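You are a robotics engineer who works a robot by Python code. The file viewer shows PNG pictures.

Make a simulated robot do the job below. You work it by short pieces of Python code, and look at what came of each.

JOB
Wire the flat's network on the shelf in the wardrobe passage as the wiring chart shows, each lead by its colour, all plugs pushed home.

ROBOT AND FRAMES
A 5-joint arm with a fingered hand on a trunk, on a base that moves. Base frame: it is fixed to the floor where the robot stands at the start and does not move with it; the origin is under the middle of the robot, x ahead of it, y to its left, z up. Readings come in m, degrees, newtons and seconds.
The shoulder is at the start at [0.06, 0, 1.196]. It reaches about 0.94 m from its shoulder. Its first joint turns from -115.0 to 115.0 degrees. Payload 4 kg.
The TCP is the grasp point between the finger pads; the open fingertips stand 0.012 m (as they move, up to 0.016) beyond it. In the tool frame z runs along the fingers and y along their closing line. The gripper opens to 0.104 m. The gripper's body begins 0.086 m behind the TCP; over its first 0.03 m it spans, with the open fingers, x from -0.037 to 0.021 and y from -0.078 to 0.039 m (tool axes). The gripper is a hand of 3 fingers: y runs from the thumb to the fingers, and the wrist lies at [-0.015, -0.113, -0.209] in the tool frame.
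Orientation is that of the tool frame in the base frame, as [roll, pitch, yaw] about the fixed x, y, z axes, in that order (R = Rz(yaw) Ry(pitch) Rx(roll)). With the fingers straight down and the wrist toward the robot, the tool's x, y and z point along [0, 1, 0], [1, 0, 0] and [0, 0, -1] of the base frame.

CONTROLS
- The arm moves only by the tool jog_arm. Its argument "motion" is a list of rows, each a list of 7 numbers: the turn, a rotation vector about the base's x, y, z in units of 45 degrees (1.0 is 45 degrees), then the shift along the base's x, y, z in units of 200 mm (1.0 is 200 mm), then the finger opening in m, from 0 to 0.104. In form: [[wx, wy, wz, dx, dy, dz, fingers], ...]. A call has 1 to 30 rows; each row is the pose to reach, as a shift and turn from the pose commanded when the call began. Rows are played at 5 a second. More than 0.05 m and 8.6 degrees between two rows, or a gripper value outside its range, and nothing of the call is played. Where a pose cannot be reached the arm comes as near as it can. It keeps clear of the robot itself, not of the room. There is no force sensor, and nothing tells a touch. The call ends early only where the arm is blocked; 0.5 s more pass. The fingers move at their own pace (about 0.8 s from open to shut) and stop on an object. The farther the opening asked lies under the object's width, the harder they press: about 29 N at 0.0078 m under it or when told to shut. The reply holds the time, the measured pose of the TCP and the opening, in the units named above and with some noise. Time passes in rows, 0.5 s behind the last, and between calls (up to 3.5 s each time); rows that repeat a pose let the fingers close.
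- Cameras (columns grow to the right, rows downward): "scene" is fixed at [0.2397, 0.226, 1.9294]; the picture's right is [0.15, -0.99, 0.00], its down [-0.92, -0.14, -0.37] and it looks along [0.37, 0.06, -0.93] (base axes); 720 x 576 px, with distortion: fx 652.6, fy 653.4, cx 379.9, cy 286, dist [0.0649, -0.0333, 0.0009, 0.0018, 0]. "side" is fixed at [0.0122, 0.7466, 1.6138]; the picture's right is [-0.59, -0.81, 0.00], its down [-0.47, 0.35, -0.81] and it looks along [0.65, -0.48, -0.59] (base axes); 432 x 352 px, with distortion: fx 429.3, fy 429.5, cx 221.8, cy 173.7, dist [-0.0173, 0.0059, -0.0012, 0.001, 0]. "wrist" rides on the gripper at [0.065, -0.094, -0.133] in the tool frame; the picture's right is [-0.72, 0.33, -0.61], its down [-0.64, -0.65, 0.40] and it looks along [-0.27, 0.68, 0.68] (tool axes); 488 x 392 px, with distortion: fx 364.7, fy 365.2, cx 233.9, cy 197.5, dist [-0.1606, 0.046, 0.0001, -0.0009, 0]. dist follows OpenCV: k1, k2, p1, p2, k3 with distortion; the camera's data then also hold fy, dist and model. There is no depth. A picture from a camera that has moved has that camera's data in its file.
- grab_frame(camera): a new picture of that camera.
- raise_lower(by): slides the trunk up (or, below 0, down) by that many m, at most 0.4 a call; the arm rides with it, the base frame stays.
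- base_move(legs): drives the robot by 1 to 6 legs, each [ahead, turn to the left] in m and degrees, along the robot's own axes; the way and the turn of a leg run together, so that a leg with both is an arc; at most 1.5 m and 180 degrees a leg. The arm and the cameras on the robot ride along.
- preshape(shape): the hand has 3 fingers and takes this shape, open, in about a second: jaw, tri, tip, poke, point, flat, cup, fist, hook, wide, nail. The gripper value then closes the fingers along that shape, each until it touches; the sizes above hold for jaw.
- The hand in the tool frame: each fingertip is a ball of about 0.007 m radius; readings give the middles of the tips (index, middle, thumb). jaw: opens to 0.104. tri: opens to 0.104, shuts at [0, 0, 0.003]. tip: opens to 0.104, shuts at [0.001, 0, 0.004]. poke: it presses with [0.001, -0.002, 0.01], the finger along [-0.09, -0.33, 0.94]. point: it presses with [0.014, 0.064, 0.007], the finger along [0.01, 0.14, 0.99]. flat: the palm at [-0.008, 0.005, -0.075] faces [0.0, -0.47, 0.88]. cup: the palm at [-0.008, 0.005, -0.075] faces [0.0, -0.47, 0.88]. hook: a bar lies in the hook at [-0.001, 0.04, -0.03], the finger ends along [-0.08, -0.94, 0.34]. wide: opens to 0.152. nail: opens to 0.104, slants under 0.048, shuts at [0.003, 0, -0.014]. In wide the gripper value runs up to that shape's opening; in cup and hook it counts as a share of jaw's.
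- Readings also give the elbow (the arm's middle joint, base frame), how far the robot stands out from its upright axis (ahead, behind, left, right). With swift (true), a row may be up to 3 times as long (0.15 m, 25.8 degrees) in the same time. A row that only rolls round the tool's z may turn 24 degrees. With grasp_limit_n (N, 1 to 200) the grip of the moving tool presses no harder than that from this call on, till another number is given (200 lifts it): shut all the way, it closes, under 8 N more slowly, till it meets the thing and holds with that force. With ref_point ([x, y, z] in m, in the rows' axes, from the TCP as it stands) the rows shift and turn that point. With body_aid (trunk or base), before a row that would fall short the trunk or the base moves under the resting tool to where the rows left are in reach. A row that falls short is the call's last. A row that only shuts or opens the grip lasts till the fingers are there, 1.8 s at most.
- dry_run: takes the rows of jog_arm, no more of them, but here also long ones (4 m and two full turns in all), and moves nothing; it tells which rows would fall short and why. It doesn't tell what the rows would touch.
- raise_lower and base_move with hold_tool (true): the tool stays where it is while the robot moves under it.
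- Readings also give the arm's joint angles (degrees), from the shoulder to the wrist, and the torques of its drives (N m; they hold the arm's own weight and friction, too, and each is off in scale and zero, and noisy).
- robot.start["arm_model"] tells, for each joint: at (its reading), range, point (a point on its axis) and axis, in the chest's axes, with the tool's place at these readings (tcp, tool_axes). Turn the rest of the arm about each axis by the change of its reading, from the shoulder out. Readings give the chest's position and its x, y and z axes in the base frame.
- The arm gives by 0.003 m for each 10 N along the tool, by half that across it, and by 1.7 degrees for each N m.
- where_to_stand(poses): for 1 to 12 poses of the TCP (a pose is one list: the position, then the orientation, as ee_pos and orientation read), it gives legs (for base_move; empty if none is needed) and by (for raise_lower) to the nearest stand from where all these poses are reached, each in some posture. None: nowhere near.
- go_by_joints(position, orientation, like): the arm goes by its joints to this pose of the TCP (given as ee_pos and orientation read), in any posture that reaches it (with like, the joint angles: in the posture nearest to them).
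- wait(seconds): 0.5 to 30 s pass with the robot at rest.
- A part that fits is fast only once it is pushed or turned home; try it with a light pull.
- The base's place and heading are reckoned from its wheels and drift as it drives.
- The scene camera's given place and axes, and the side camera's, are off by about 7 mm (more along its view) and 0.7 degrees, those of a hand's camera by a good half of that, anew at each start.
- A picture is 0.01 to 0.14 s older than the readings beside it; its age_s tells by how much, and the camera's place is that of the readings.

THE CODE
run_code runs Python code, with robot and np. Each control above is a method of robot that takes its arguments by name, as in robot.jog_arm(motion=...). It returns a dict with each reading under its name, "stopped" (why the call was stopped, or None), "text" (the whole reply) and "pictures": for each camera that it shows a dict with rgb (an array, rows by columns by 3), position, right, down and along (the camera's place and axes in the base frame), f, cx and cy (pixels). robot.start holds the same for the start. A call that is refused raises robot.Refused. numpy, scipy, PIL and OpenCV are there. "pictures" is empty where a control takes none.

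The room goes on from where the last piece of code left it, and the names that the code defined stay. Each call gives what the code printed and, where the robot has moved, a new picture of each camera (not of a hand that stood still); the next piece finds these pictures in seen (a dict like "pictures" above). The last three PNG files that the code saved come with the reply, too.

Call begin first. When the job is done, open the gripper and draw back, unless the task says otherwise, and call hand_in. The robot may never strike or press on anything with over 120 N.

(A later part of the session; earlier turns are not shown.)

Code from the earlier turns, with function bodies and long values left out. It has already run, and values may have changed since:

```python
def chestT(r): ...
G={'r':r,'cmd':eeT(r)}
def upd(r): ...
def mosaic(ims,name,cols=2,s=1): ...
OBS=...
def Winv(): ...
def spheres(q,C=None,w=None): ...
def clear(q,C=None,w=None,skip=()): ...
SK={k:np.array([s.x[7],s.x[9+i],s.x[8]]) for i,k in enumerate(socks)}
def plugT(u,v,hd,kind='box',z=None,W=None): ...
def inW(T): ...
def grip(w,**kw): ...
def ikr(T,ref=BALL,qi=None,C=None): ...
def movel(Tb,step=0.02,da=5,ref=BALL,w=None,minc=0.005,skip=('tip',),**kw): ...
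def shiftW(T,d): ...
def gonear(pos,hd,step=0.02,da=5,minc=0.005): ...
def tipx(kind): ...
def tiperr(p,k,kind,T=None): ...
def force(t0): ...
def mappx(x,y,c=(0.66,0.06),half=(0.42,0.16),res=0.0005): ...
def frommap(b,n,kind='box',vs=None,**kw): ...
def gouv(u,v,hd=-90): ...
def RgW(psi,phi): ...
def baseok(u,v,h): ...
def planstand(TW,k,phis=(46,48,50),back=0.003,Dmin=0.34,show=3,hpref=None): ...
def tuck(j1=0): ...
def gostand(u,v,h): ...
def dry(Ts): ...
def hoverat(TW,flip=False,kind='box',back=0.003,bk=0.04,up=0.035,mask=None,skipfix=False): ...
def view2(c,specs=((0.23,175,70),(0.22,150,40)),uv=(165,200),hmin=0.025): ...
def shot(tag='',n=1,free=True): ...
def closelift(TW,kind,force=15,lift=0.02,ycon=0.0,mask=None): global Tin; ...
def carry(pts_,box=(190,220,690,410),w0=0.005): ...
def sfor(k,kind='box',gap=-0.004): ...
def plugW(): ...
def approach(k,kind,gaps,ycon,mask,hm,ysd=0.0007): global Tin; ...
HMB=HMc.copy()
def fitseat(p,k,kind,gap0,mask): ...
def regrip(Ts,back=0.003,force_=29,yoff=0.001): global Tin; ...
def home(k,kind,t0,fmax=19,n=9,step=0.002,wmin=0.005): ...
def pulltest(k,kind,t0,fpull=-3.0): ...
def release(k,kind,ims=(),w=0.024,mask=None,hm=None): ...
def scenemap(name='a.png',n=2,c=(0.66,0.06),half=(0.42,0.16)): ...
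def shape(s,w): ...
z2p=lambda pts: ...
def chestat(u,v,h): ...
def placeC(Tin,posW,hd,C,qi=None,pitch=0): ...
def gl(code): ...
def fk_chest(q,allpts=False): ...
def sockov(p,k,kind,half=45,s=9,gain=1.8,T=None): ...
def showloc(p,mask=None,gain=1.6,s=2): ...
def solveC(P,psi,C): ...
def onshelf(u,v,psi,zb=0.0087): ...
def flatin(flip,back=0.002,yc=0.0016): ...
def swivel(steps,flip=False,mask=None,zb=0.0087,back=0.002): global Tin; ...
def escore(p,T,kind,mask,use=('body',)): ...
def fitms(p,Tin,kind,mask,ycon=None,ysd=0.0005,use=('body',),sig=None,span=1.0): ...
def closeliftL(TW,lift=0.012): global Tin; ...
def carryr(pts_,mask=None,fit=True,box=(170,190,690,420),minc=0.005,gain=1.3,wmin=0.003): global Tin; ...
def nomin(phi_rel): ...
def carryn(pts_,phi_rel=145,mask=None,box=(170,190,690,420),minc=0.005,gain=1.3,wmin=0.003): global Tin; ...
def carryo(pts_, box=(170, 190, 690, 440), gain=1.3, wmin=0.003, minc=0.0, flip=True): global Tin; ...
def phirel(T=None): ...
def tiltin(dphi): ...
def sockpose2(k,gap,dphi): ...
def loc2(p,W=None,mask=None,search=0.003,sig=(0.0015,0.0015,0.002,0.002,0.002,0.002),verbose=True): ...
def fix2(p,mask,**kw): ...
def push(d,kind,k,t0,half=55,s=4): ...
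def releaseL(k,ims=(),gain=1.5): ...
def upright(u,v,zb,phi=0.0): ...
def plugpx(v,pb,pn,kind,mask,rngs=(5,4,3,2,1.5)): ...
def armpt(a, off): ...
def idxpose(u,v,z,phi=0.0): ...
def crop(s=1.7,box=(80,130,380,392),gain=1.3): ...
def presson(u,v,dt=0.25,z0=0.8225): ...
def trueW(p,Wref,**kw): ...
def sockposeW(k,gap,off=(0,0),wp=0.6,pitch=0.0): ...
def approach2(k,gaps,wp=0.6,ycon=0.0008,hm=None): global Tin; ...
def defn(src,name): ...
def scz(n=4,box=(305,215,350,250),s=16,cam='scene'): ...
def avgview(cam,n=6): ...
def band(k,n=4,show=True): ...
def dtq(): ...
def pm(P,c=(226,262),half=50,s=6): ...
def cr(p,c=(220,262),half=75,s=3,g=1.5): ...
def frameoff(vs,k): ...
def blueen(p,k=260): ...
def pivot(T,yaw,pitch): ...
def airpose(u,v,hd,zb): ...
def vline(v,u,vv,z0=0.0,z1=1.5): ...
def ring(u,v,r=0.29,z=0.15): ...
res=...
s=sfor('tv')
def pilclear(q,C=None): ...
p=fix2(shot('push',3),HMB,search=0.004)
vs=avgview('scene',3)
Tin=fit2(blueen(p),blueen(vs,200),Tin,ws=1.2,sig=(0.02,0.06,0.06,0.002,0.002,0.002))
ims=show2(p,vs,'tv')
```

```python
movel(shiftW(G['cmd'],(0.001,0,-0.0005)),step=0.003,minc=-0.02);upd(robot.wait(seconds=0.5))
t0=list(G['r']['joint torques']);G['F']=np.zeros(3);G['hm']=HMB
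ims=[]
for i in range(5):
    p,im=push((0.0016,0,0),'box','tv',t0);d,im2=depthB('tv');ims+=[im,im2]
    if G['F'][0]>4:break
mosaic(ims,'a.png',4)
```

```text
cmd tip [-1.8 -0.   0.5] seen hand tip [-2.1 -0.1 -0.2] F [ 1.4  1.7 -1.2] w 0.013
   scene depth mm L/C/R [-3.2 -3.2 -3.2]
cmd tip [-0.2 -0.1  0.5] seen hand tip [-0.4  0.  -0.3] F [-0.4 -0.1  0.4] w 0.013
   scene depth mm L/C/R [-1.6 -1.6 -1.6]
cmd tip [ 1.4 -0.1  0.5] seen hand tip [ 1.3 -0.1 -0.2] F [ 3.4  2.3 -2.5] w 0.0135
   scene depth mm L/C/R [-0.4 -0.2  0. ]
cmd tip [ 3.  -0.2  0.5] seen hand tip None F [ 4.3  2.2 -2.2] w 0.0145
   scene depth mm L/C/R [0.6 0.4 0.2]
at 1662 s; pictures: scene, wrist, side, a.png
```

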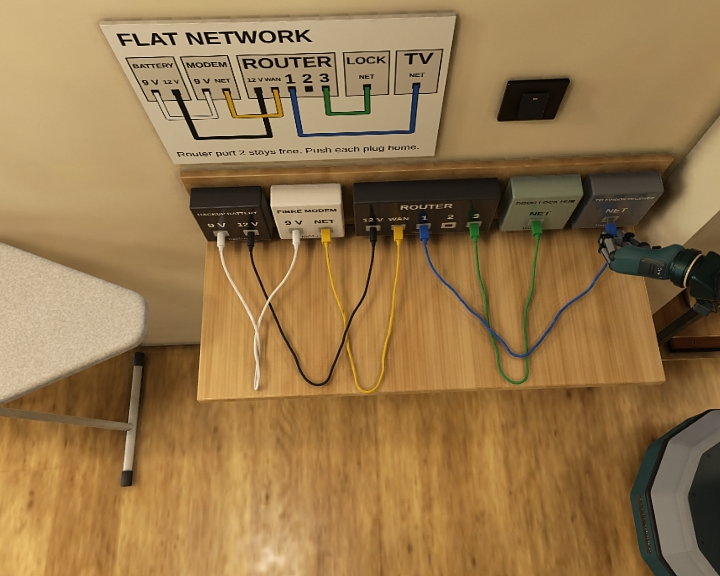

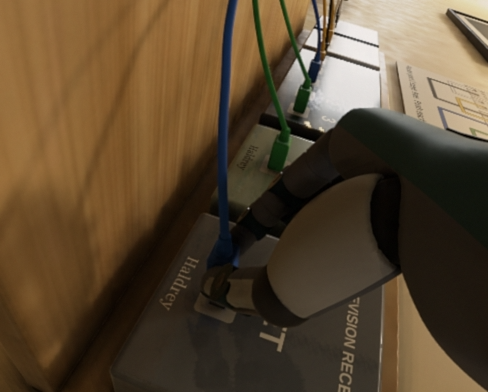

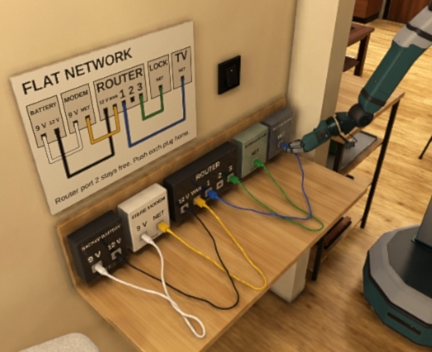

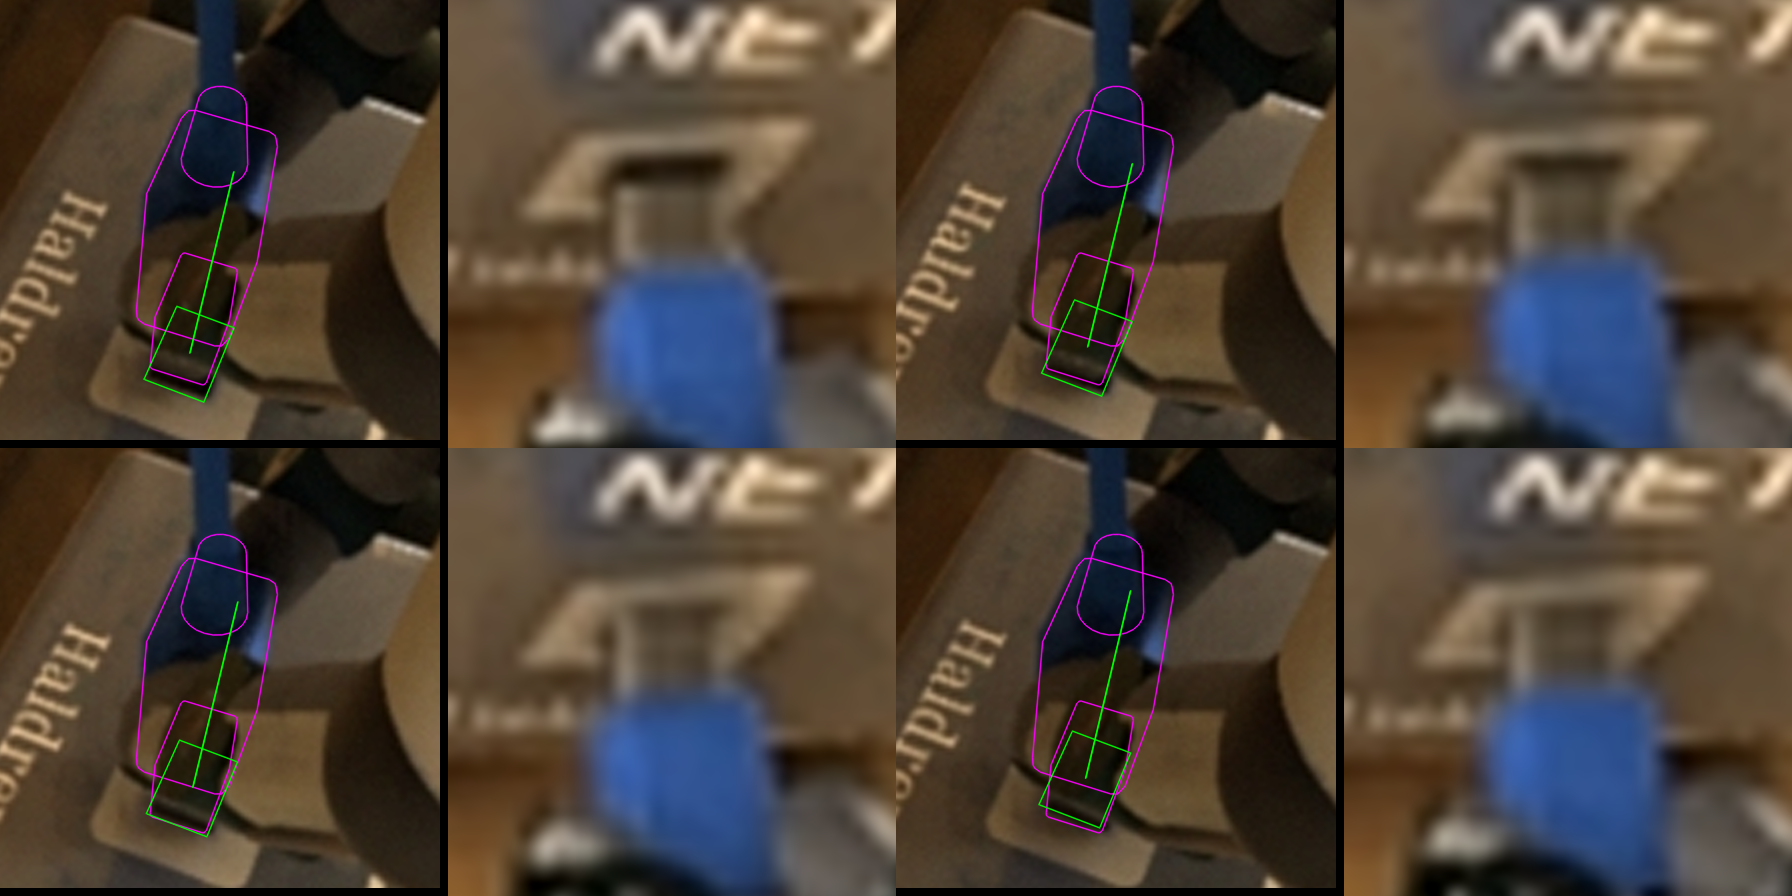

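```python
Tref=G['cmd'].copy();ims=[]
for r in (1.5,3.0,4.5):
    movel(rotpose(Tref,(r,0,0)),step=0.003,da=2,minc=-0.02);upd(robot.wait(seconds=0.5));F=force(t0);G['F']=F;d,im2=depthB('tv');print(r,F,G['r']['width']);ims.append(im2)
    if d>0.0015:break
p,vs,T=meas('tv');ims+=show2(p,vs,'tv')
mosaic(ims,'a.png',3)
```

```text
rot [ 1.5 -1.3 -0. ]
   scene depth mm L/C/R [0.6 0.6 0.2]
1.5 [ 2.2  1.3 -0.5] 0.0144
rot [ 3.  -2.6 -0.1]
   scene depth mm L/C/R [0.8 0.8 0.8]
3.0 [ 2.   0.6 -0.4] 0.0144
rot [ 4.5 -3.8 -0.1]
   scene depth mm L/C/R [1.2 1.2 1. ]
4.5 [ 1.4  1.  -0.7] 0.0148
fit2 n 64/36 med 0.14/0.21 centre [-1.4  0.4  9.1] axis [-0.548 -0.091  0.832] phi_rel 123.4
tip-socket mm (u,v,z) [2.65 1.22 0.79] rpy [ 2. -5. -1.]
at 1666 s; pictures: scene, wrist, side, a.png
```

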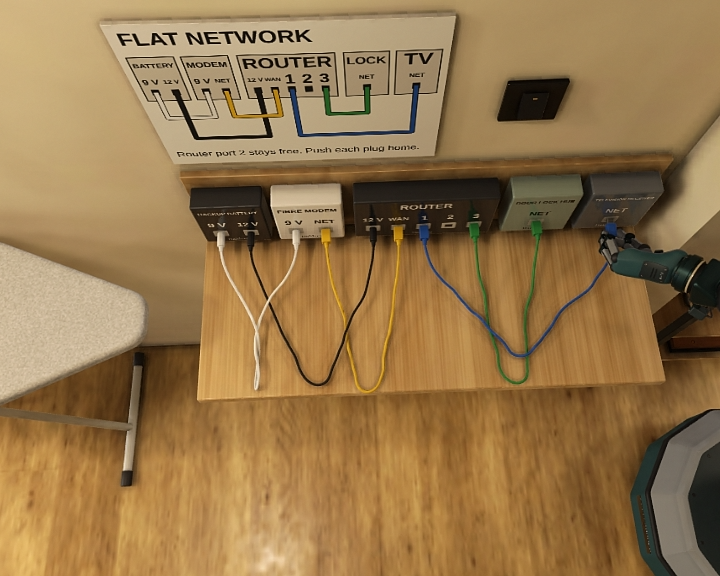

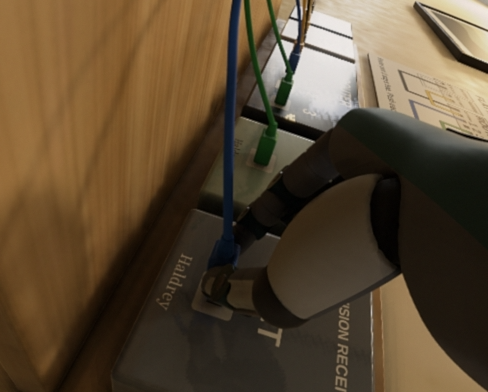

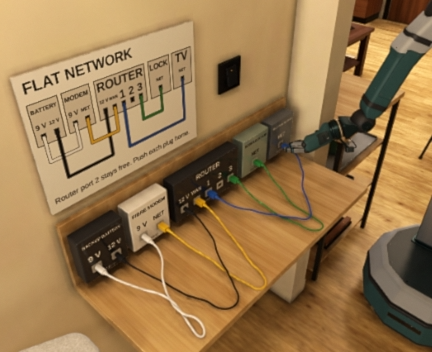

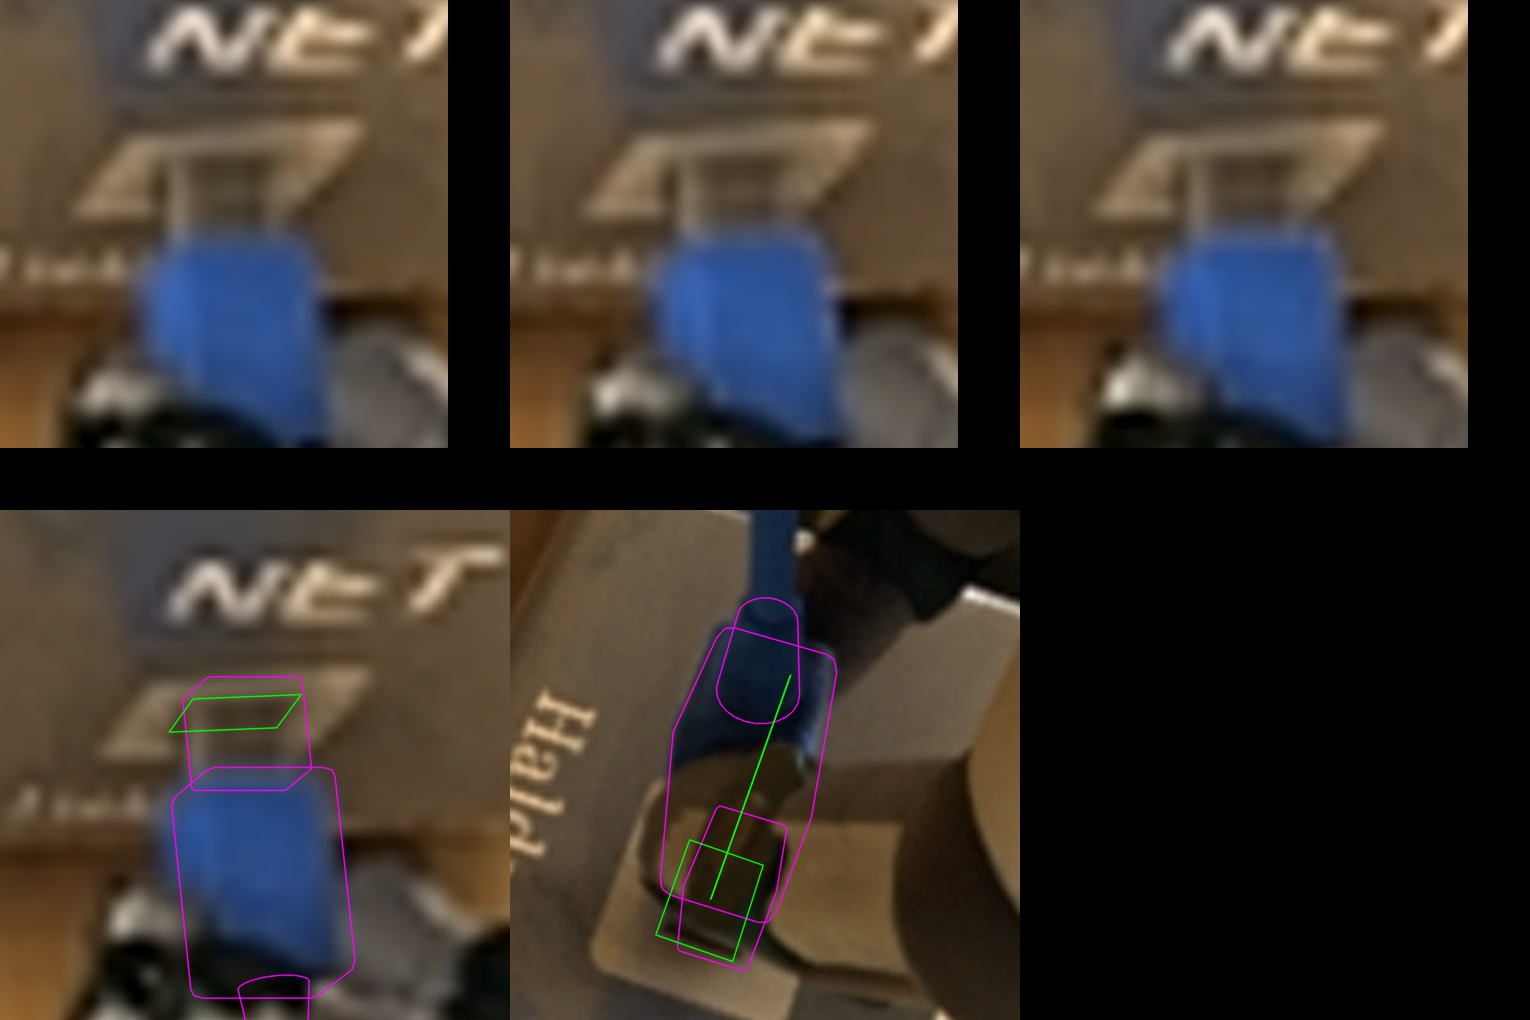

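```python
ims=[]
for i in range(4):
    p,im=push((0.0015,0,0.0002),'box','tv',t0);d,im2=depthB('tv');ims+=[im,im2]
    if G['F'][0]>4.5:break
mosaic(ims,'a.png',4)
```

```text
cmd tip [ 4.3 -0.4  2.7] seen hand tip [ 2.7 -2.5  2.3] F [ 0.7 -0.1 -0.7] w 0.0125
   scene depth mm L/C/R [0.6 0.4 0.4]
cmd tip [ 5.8 -0.4  2.9] seen hand tip None F [ 4.1  0.7 -0.1] w 0.0118
   scene depth mm L/C/R [2.2 2.  1.8]
cmd tip [ 7.3 -0.5  3.2] seen hand tip None F [ 5.8 -0.1 -0.1] w 0.0118
   scene depth mm L/C/R [3.2 3.  2.8]
at 1670 s; pictures: scene, wrist, side, a.png
```

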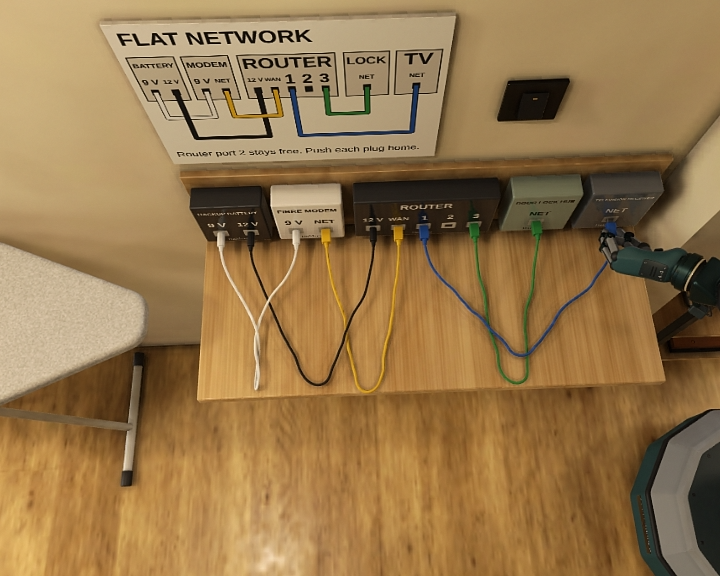

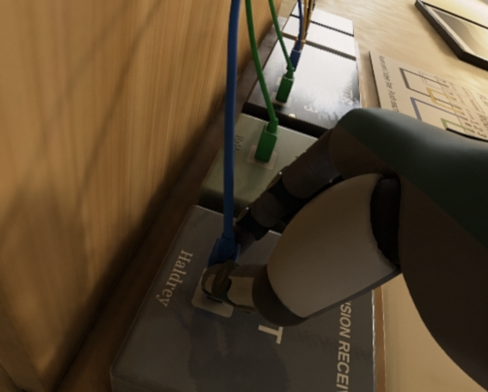

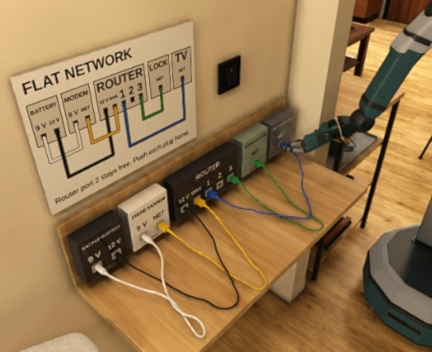

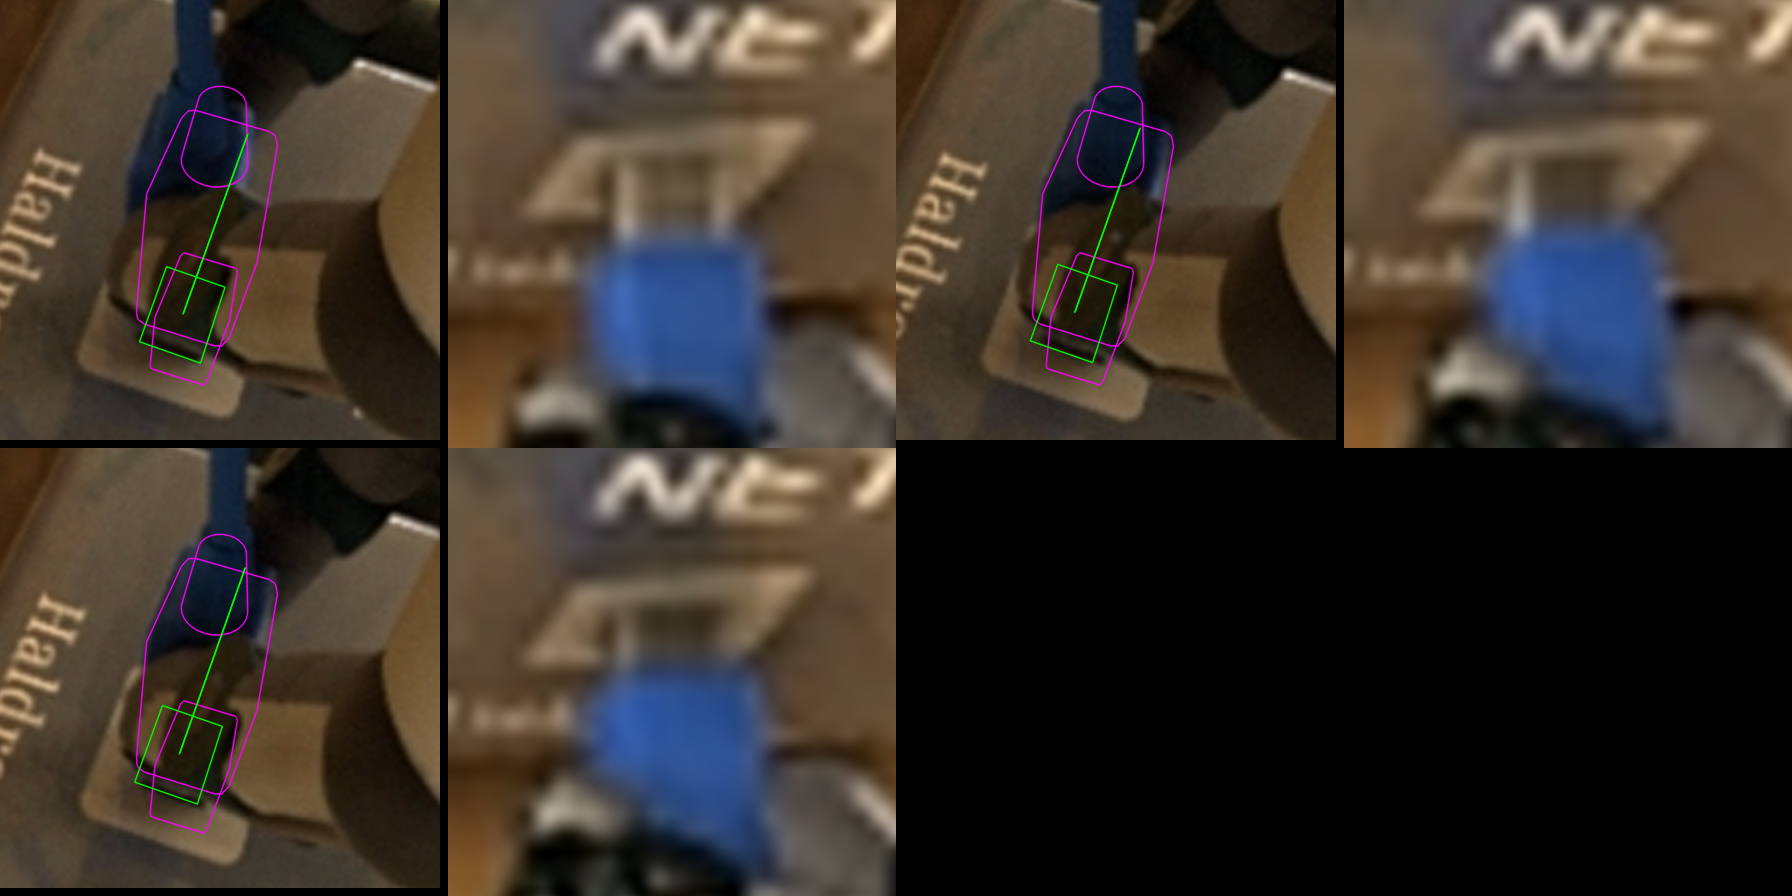

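```python
print(G['r']['fingertips'],G['r']['width'])
p=shot('push',3);vs=avgview('scene',3)
p,vs,T=meas('tv')
mosaic(show2(p,vs,'tv'),'a.png',2)
```

```text
[[0.0013, 0.014, 0.0035], [-0.008, -0.0018, -0.0582], [0.0016, -0.0113, 0.0017]] 0.0118
fit2 n 65/33 med 0.15/0.23 centre [-0.  0.  8.] axis [-0.504 -0.106  0.857] phi_rel 120.4
tip-socket mm (u,v,z) [ 3.94  0.38 -0.57] rpy [ 1.4 -2.1 -1.9]
at 1671 s; pictures: scene, wrist, side, a.png
```

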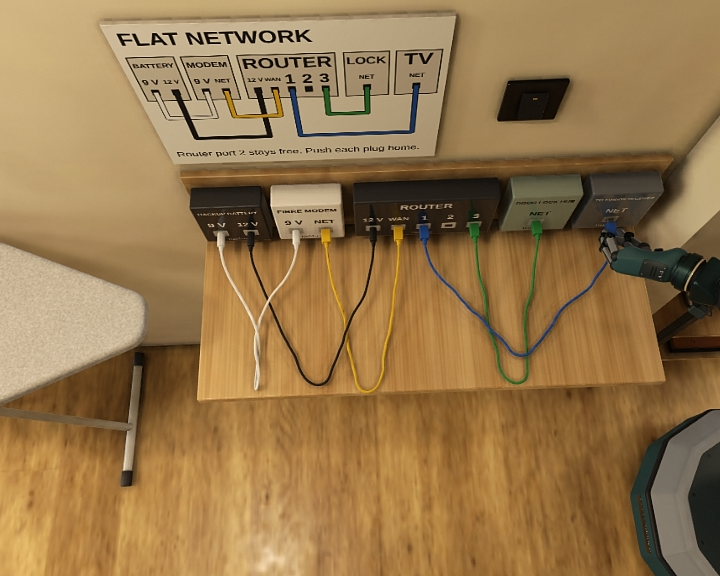

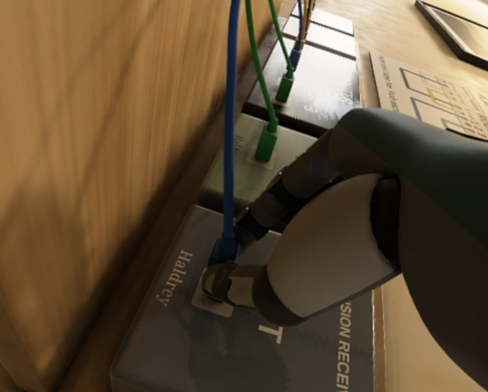

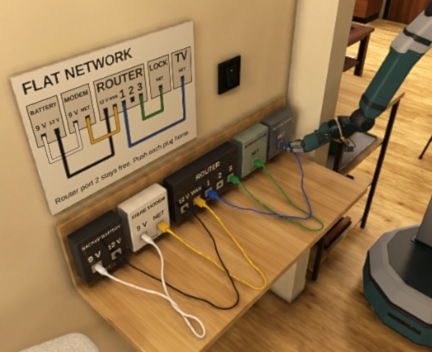

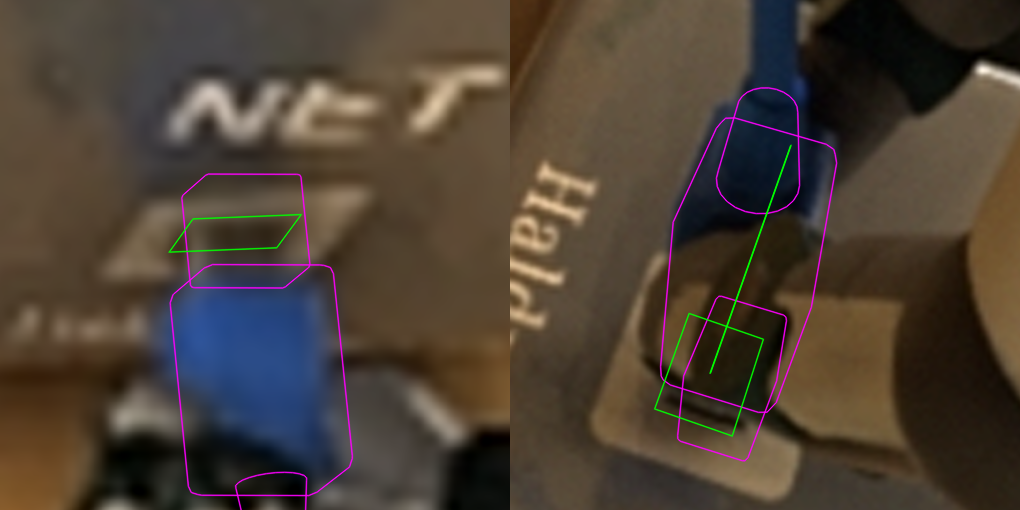

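```python
Tin=T
ims=[]
for i in range(4):
    p,im=push((0.0015,0,0.0),'box','tv',t0);d,im2=depthB('tv');ims+=[im,im2]
    if G['F'][0]>8.5 or G['r']['width']<0.009:break
mosaic(ims,'a.png',4);print(G['r']['fingertips'])
```

```text
cmd tip [ 7.8  0.3 -0.6] seen hand tip None F [ 5.6 -0.6  0.1] w 0.0118
   scene depth mm L/C/R [4.  3.8 3.4]
cmd tip [ 9.3  0.3 -0.5] seen hand tip None F [ 8.6  0.4 -1.1] w 0.0118
   scene depth mm L/C/R [4.6 4.2 3.8]
[[0.0013, 0.014, 0.0035], [-0.008, -0.0018, -0.0582], [0.0016, -0.0113, 0.0017]]
at 1673 s; pictures: scene, wrist, side, a.png
```

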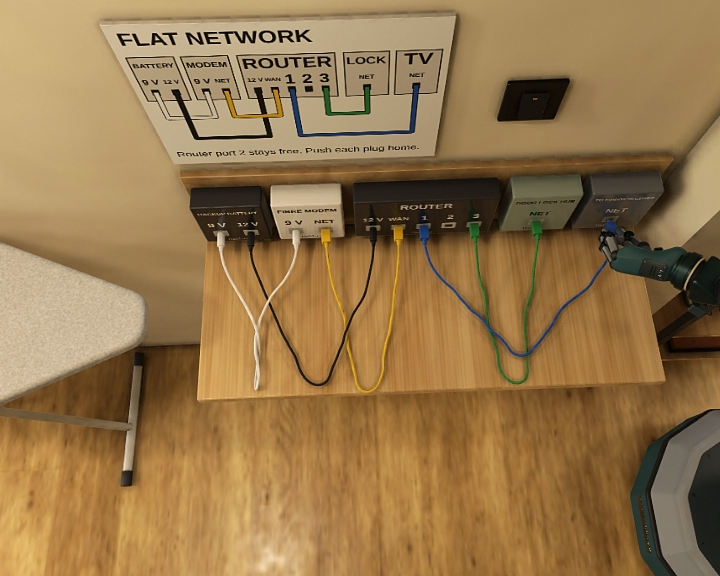

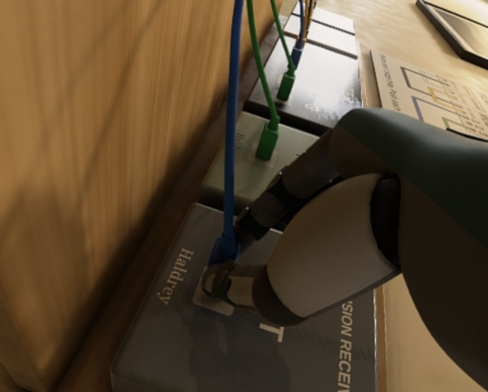

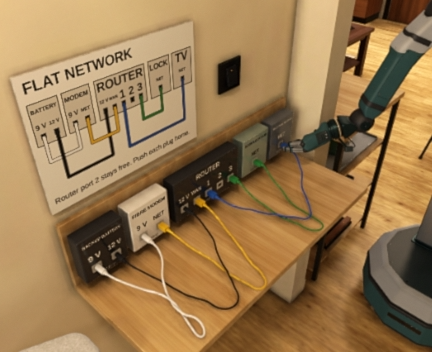

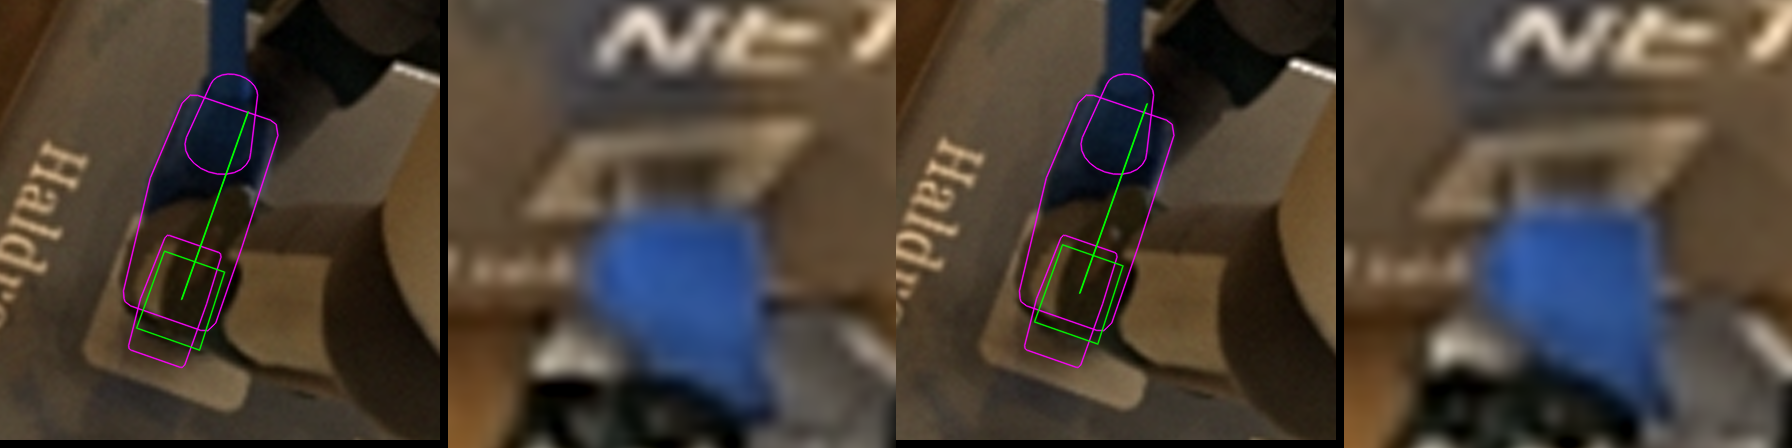

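```python
grip(0.0,grasp_limit_n=29);upd(robot.wait(seconds=0.5));print(force(t0),G['r']['width'],G['r']['fingertips'][::2]);d,im0=depthB('tv')
ims=[im0]
for i in range(2):
    p,im=push((0.0004,-0.0006,0.0),'box','tv',t0);d,im2=depthB('tv');ims+=[im,im2]
p,vs,T=meas('tv')
mosaic(ims,'a.png',3)
```

```text
[ 8.8  1.4 -2.4] 0.0111 [[0.0014, 0.0138, 0.0048], [0.0013, -0.0098, 0.0021]]
   scene depth mm L/C/R [4.6 4.4 3.8]
cmd tip [ 9.7 -0.4 -0.5] seen hand tip [ 4.4 -2.6 -2.2] F [ 6.9 -1.1 -1.5] w 0.0111
   scene depth mm L/C/R [5.  5.  4.6]
cmd tip [10.1 -1.  -0.5] seen hand tip [ 4.  -2.6 -2.4] F [ 7.1 -1.3 -1.2] w 0.0111
   scene depth mm L/C/R [5.  5.  4.4]
fit2 n 73/31 med 0.19/0.21 centre [0.5 0.7 7.8] axis [-0.481 -0.137  0.866] phi_rel 119.1
tip-socket mm (u,v,z) [ 6.73 -1.09 -1.54] rpy [ 0.4 -0.7 -3.9]
at 1676 s; pictures: scene, wrist, side, a.png
```

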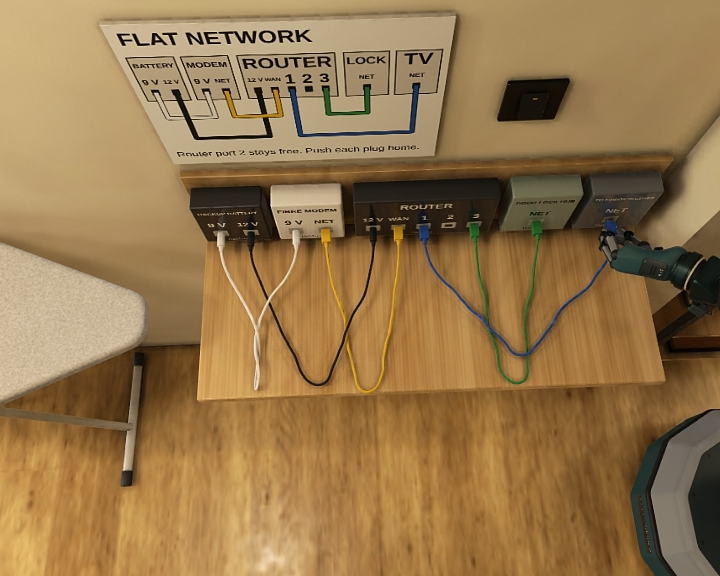

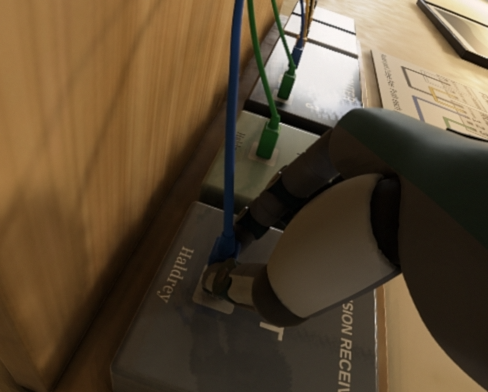

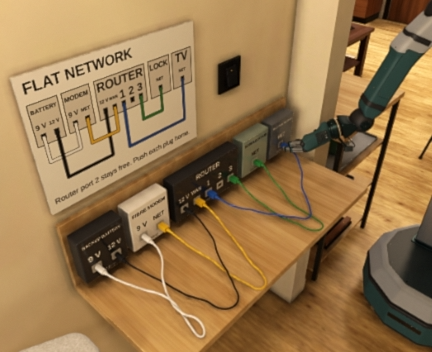

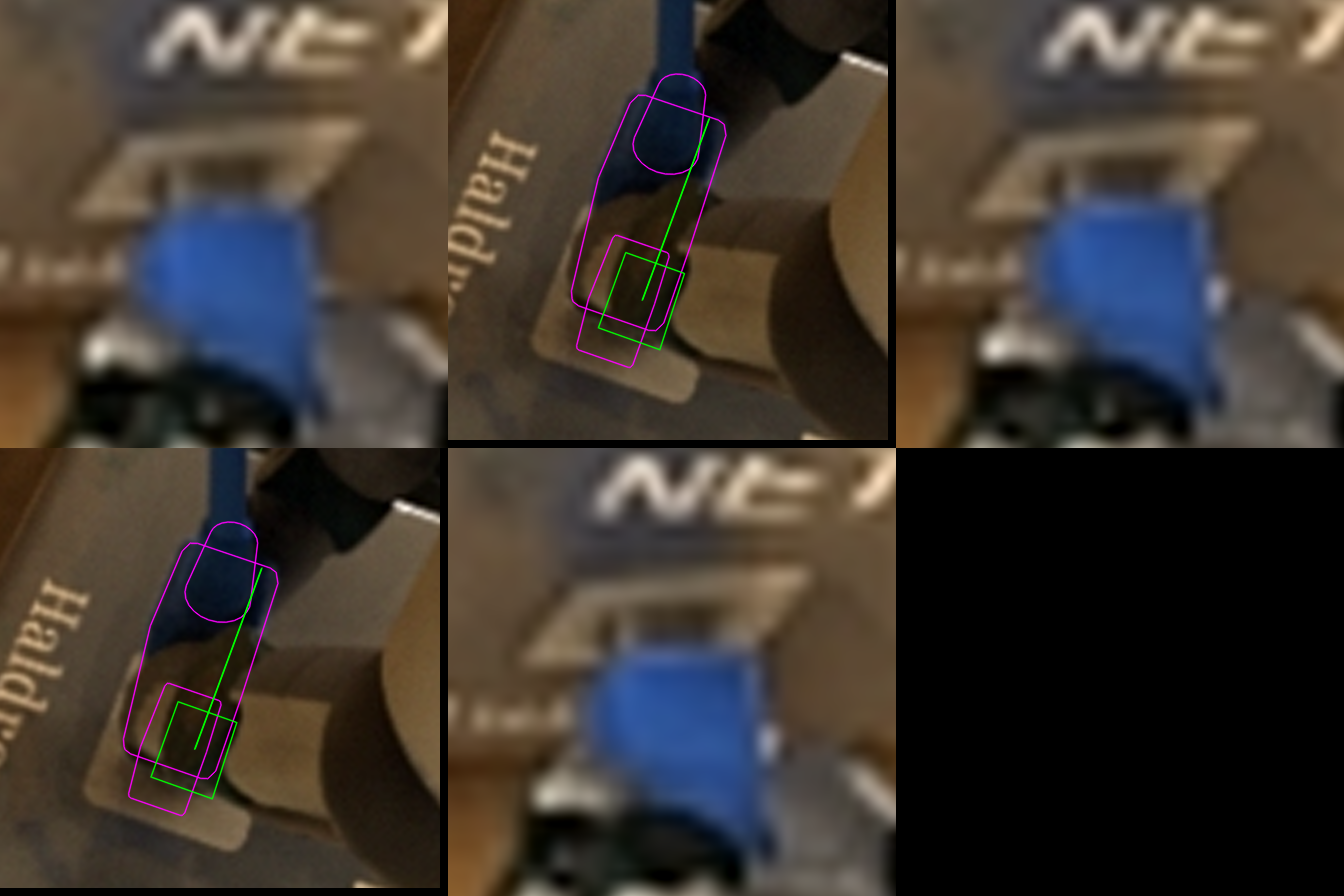

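```python
Tin=T
print('pil',pilclear(G['r']['joint angles']))
ims=[];prev=G['F'][0];clicked=False
for i in range(8):
    p,im=push((0.0015,0,0.0001),'box','tv',t0);d,im2=depthB('tv');ims+=[im2]
    if G['F'][0]<prev-1:clicked=True
    prev=G['F'][0]
    if G['F'][0]>(12 if clicked else 16.5) or G['r']['width']<0.007:break
mosaic(ims,'a.png',4);print(clicked,G['r']['fingertips'],'pil',pilclear(G['r']['joint angles']))
```

```text
pil (0.0214, 'wrist')
cmd tip [11.1 -1.1 -1.4] seen hand tip None F [10.8 -2.1 -1.1] w 0.0111
   scene depth mm L/C/R [5.4 5.4 4.8]
cmd tip [12.6 -1.2 -1.3] seen hand tip [ 4.2 -3.1 -3.4] F [14.1 -1.7 -2.4] w 0.0111
   scene depth mm L/C/R [5.2 5.2 4.8]
cmd tip [14.1 -1.2 -1.2] seen hand tip [ 5.8 -3.  -2.3] F [15.  -2.2 -1.8] w 0.0122
   scene depth mm L/C/R [6.  6.2 5.6]
cmd tip [15.6 -1.2 -1.1] seen hand tip [ 8.9 -3.2 -2.1] F [12.7 -0.6 -2.9] w 0.0123
   scene depth mm L/C/R [9.  9.  8.6]
True [[0.0009, 0.0146, 0.004], [-0.008, -0.0018, -0.0582], [0.0013, -0.0097, 0.002]] pil (0.0172, 'wrist')
at 1680 s; pictures: scene, wrist, side, a.png
```

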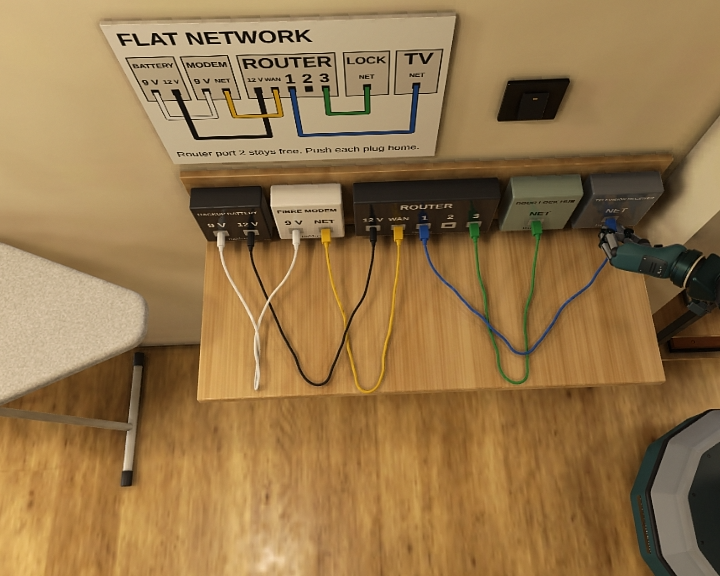

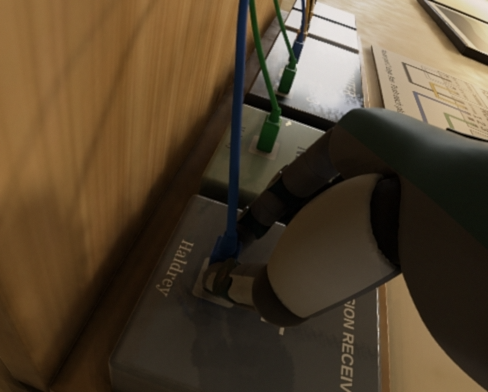

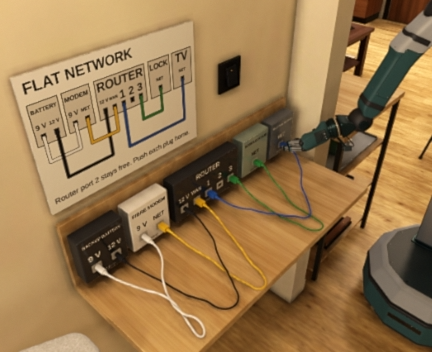

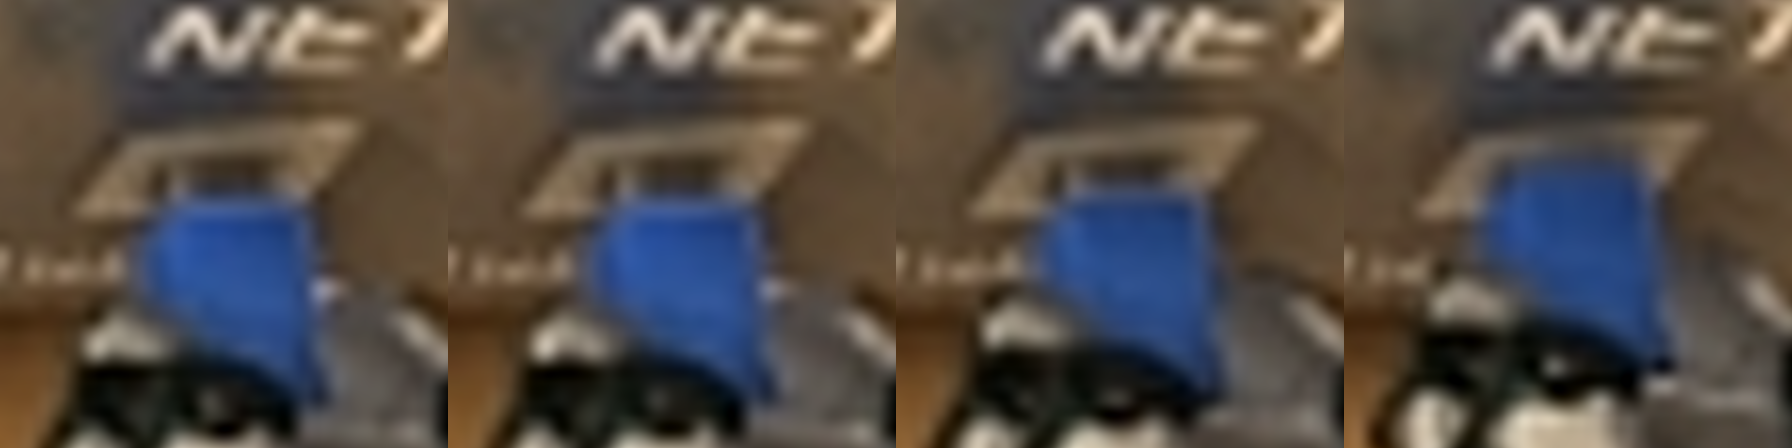

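```python
ims=[]
for i in range(4):
    F=G['F']
    p,im=push((0.0012,float(np.clip(-F[1]*0.0002,-0.0004,0.0004)),float(np.clip(-F[2]*0.0002,-0.0005,0.0005))),'box','tv',t0);d,im2=depthB('tv');ims+=[im2]
    if G['F'][0]>16 or G['r']['width']<0.007:break
mosaic(ims,'a.png',4);print(G['r']['fingertips'],'pil',pilclear(G['r']['joint angles']))
```

```text
cmd tip [16.8 -1.1 -0.6] seen hand tip [10.4 -3.1 -1.9] F [10.8 -0.9 -0.9] w 0.0124
   scene depth mm L/C/R [10.  10.   9.6]
cmd tip [18.  -1.  -0.4] seen hand tip [10.3 -3.2 -1.8] F [12.9 -0.8 -1.2] w 0.0122
   scene depth mm L/C/R [10.2 10.   9.8]
cmd tip [19.2 -0.9 -0.1] seen hand tip [10.6 -3.2 -1.9] F [15.1  0.1 -2.5] w 0.0121
   scene depth mm L/C/R [10.2 10.2  9.8]
cmd tip [20.4 -1.   0.4] seen hand tip [10.7 -3.4 -1.4] F [17.8  0.6 -2.3] w 0.0122
   scene depth mm L/C/R [10.4 10.2 10. ]
[[0.0013, 0.0135, 0.0026], [-0.008, -0.0018, -0.0582], [0.0012, -0.0114, 0.001]] pil (0.0161, 'wrist')
at 1684 s; pictures: scene, wrist, side, a.png
```

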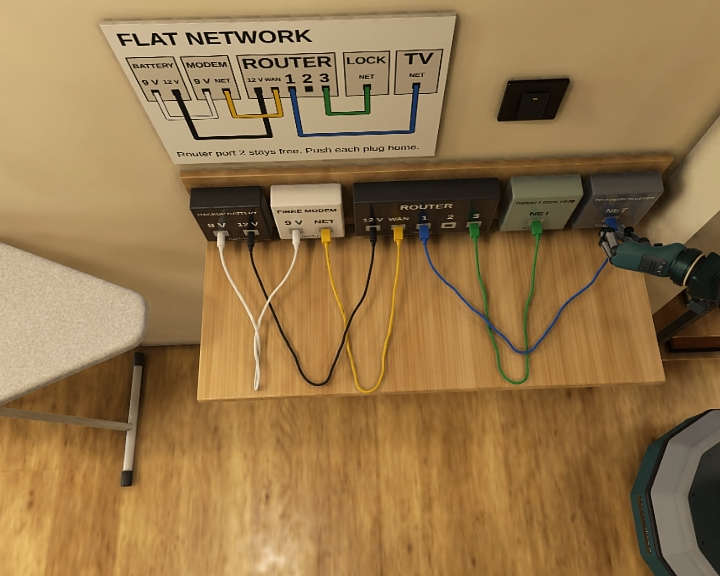

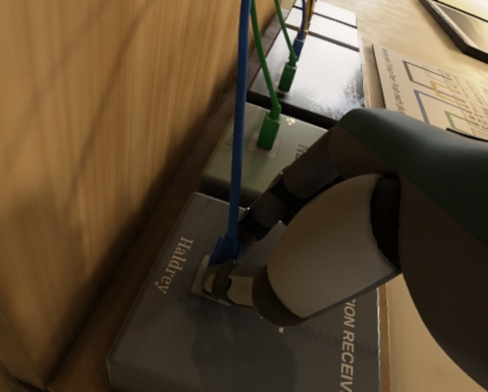

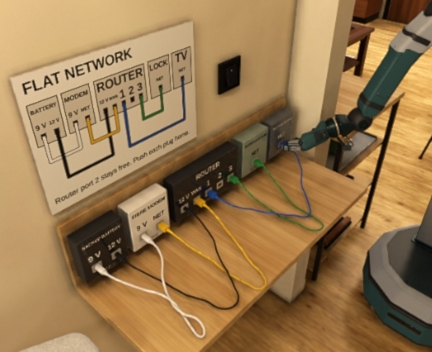

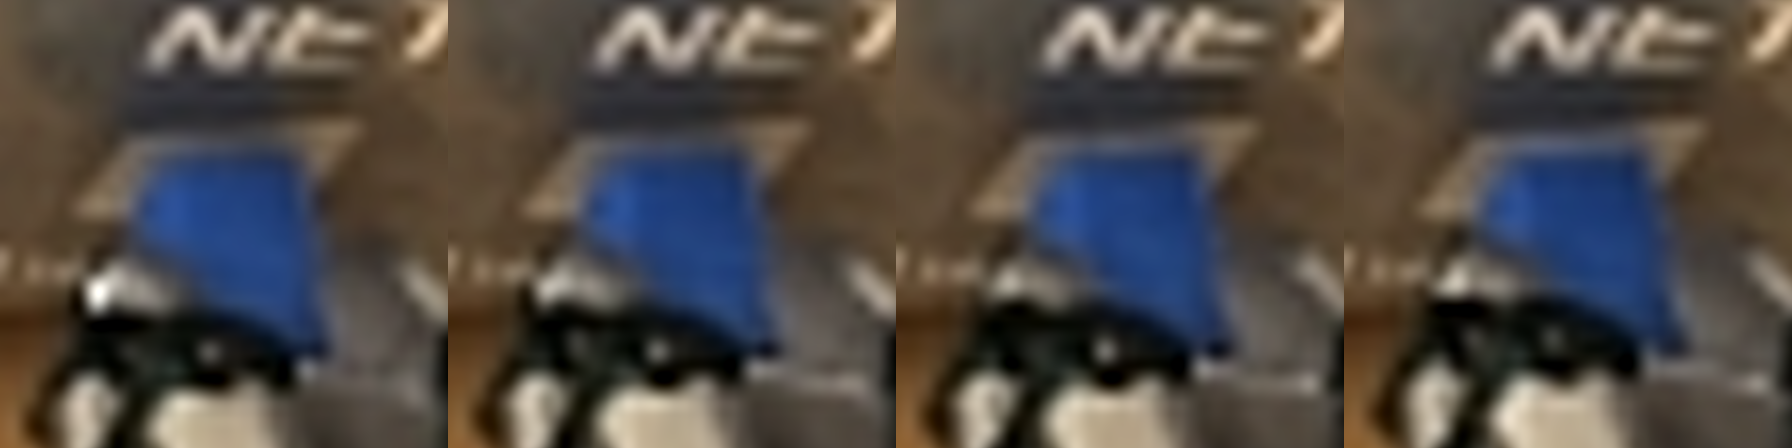

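```python
ims=[]
p,im=push((-G['F'][0]*0.00042,0,-0.0006),'box','tv',t0);d,im2=depthB('tv');ims.append(im2)
for i in range(6):
    if G['F'][0]<-3.5:break
    p,im=push((-0.0012,0,0),'box','tv',t0);d,im2=depthB('tv')
ims.append(im2)
print('--- re-seat')
for i in range(8):
    p,im=push((0.002,0,0.0001),'box','tv',t0);d,im2=depthB('tv')
    if G['F'][0]>11:break
ims.append(im2)
mosaic(ims,'a.png',4);print(G['r']['fingertips'])
```

```text
cmd tip [12.9 -0.8 -0.3] seen hand tip [10.2 -2.8 -1.4] F [ 3.8  0.5 -1. ] w 0.0121
   scene depth mm L/C/R [10.4 10.2 10. ]
cmd tip [11.7 -0.7 -0.3] seen hand tip [10.2 -2.1 -1.2] F [ 2.2 -1.3  0.3] w 0.0131
   scene depth mm L/C/R [ 9.8 10.2 10. ]
cmd tip [10.5 -0.6 -0.3] seen hand tip [10.1 -2.5 -1.3] F [-1.3 -1.7 -0.4] w 0.0115
   scene depth mm L/C/R [ 9.8 10.2 10.2]
cmd tip [ 9.3 -0.6 -0.3] seen hand tip [ 9.5 -2.6 -1.8] F [-3.4 -1.3  0.3] w 0.0114
   scene depth mm L/C/R [ 9.6 10.   9.8]
cmd tip [ 8.1 -0.6 -0.3] seen hand tip [ 9.3 -2.8 -1.9] F [-4.1 -1.  -0.5] w 0.0113
   scene depth mm L/C/R [ 9.6  9.8 10. ]
--- re-seat
cmd tip [10.1 -0.6 -0.2] seen hand tip [ 9.6 -2.6 -0.9] F [-1.5 -0.2 -0.3] w 0.0132
   scene depth mm L/C/R [ 9.8 10.   9.8]
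cmd tip [12.1 -0.7 -0.1] seen hand tip [10.2 -2.6 -1.9] F [ 1.8 -0.4 -0.8] w 0.0134
   scene depth mm L/C/R [ 9.8 10.   9.8]
cmd tip [14.1 -0.8  0. ] seen hand tip [10.2 -2.7 -1.3] F [ 5.9 -0.9 -0.1] w 0.0122
   scene depth mm L/C/R [ 9.8 10.2 10. ]
cmd tip [16.1 -0.8  0.1] seen hand tip [10.2 -2.9 -1.3] F [ 9.9 -0.9 -0.8] w 0.0122
   scene depth mm L/C/R [10. 10. 10.]
cmd tip [18.1 -0.9  0.2] seen hand tip [10.8 -2.9 -1.3] F [14.2 -0.6 -2.4] w 0.0123
   scene depth mm L/C/R [10.4 10.2 10. ]
[[0.0013, 0.012, 0.0033], [-0.0079, -0.0018, -0.059], [0.0009, -0.0122, 0.002]]
at 1694 s; pictures: scene, wrist, side, a.png
```

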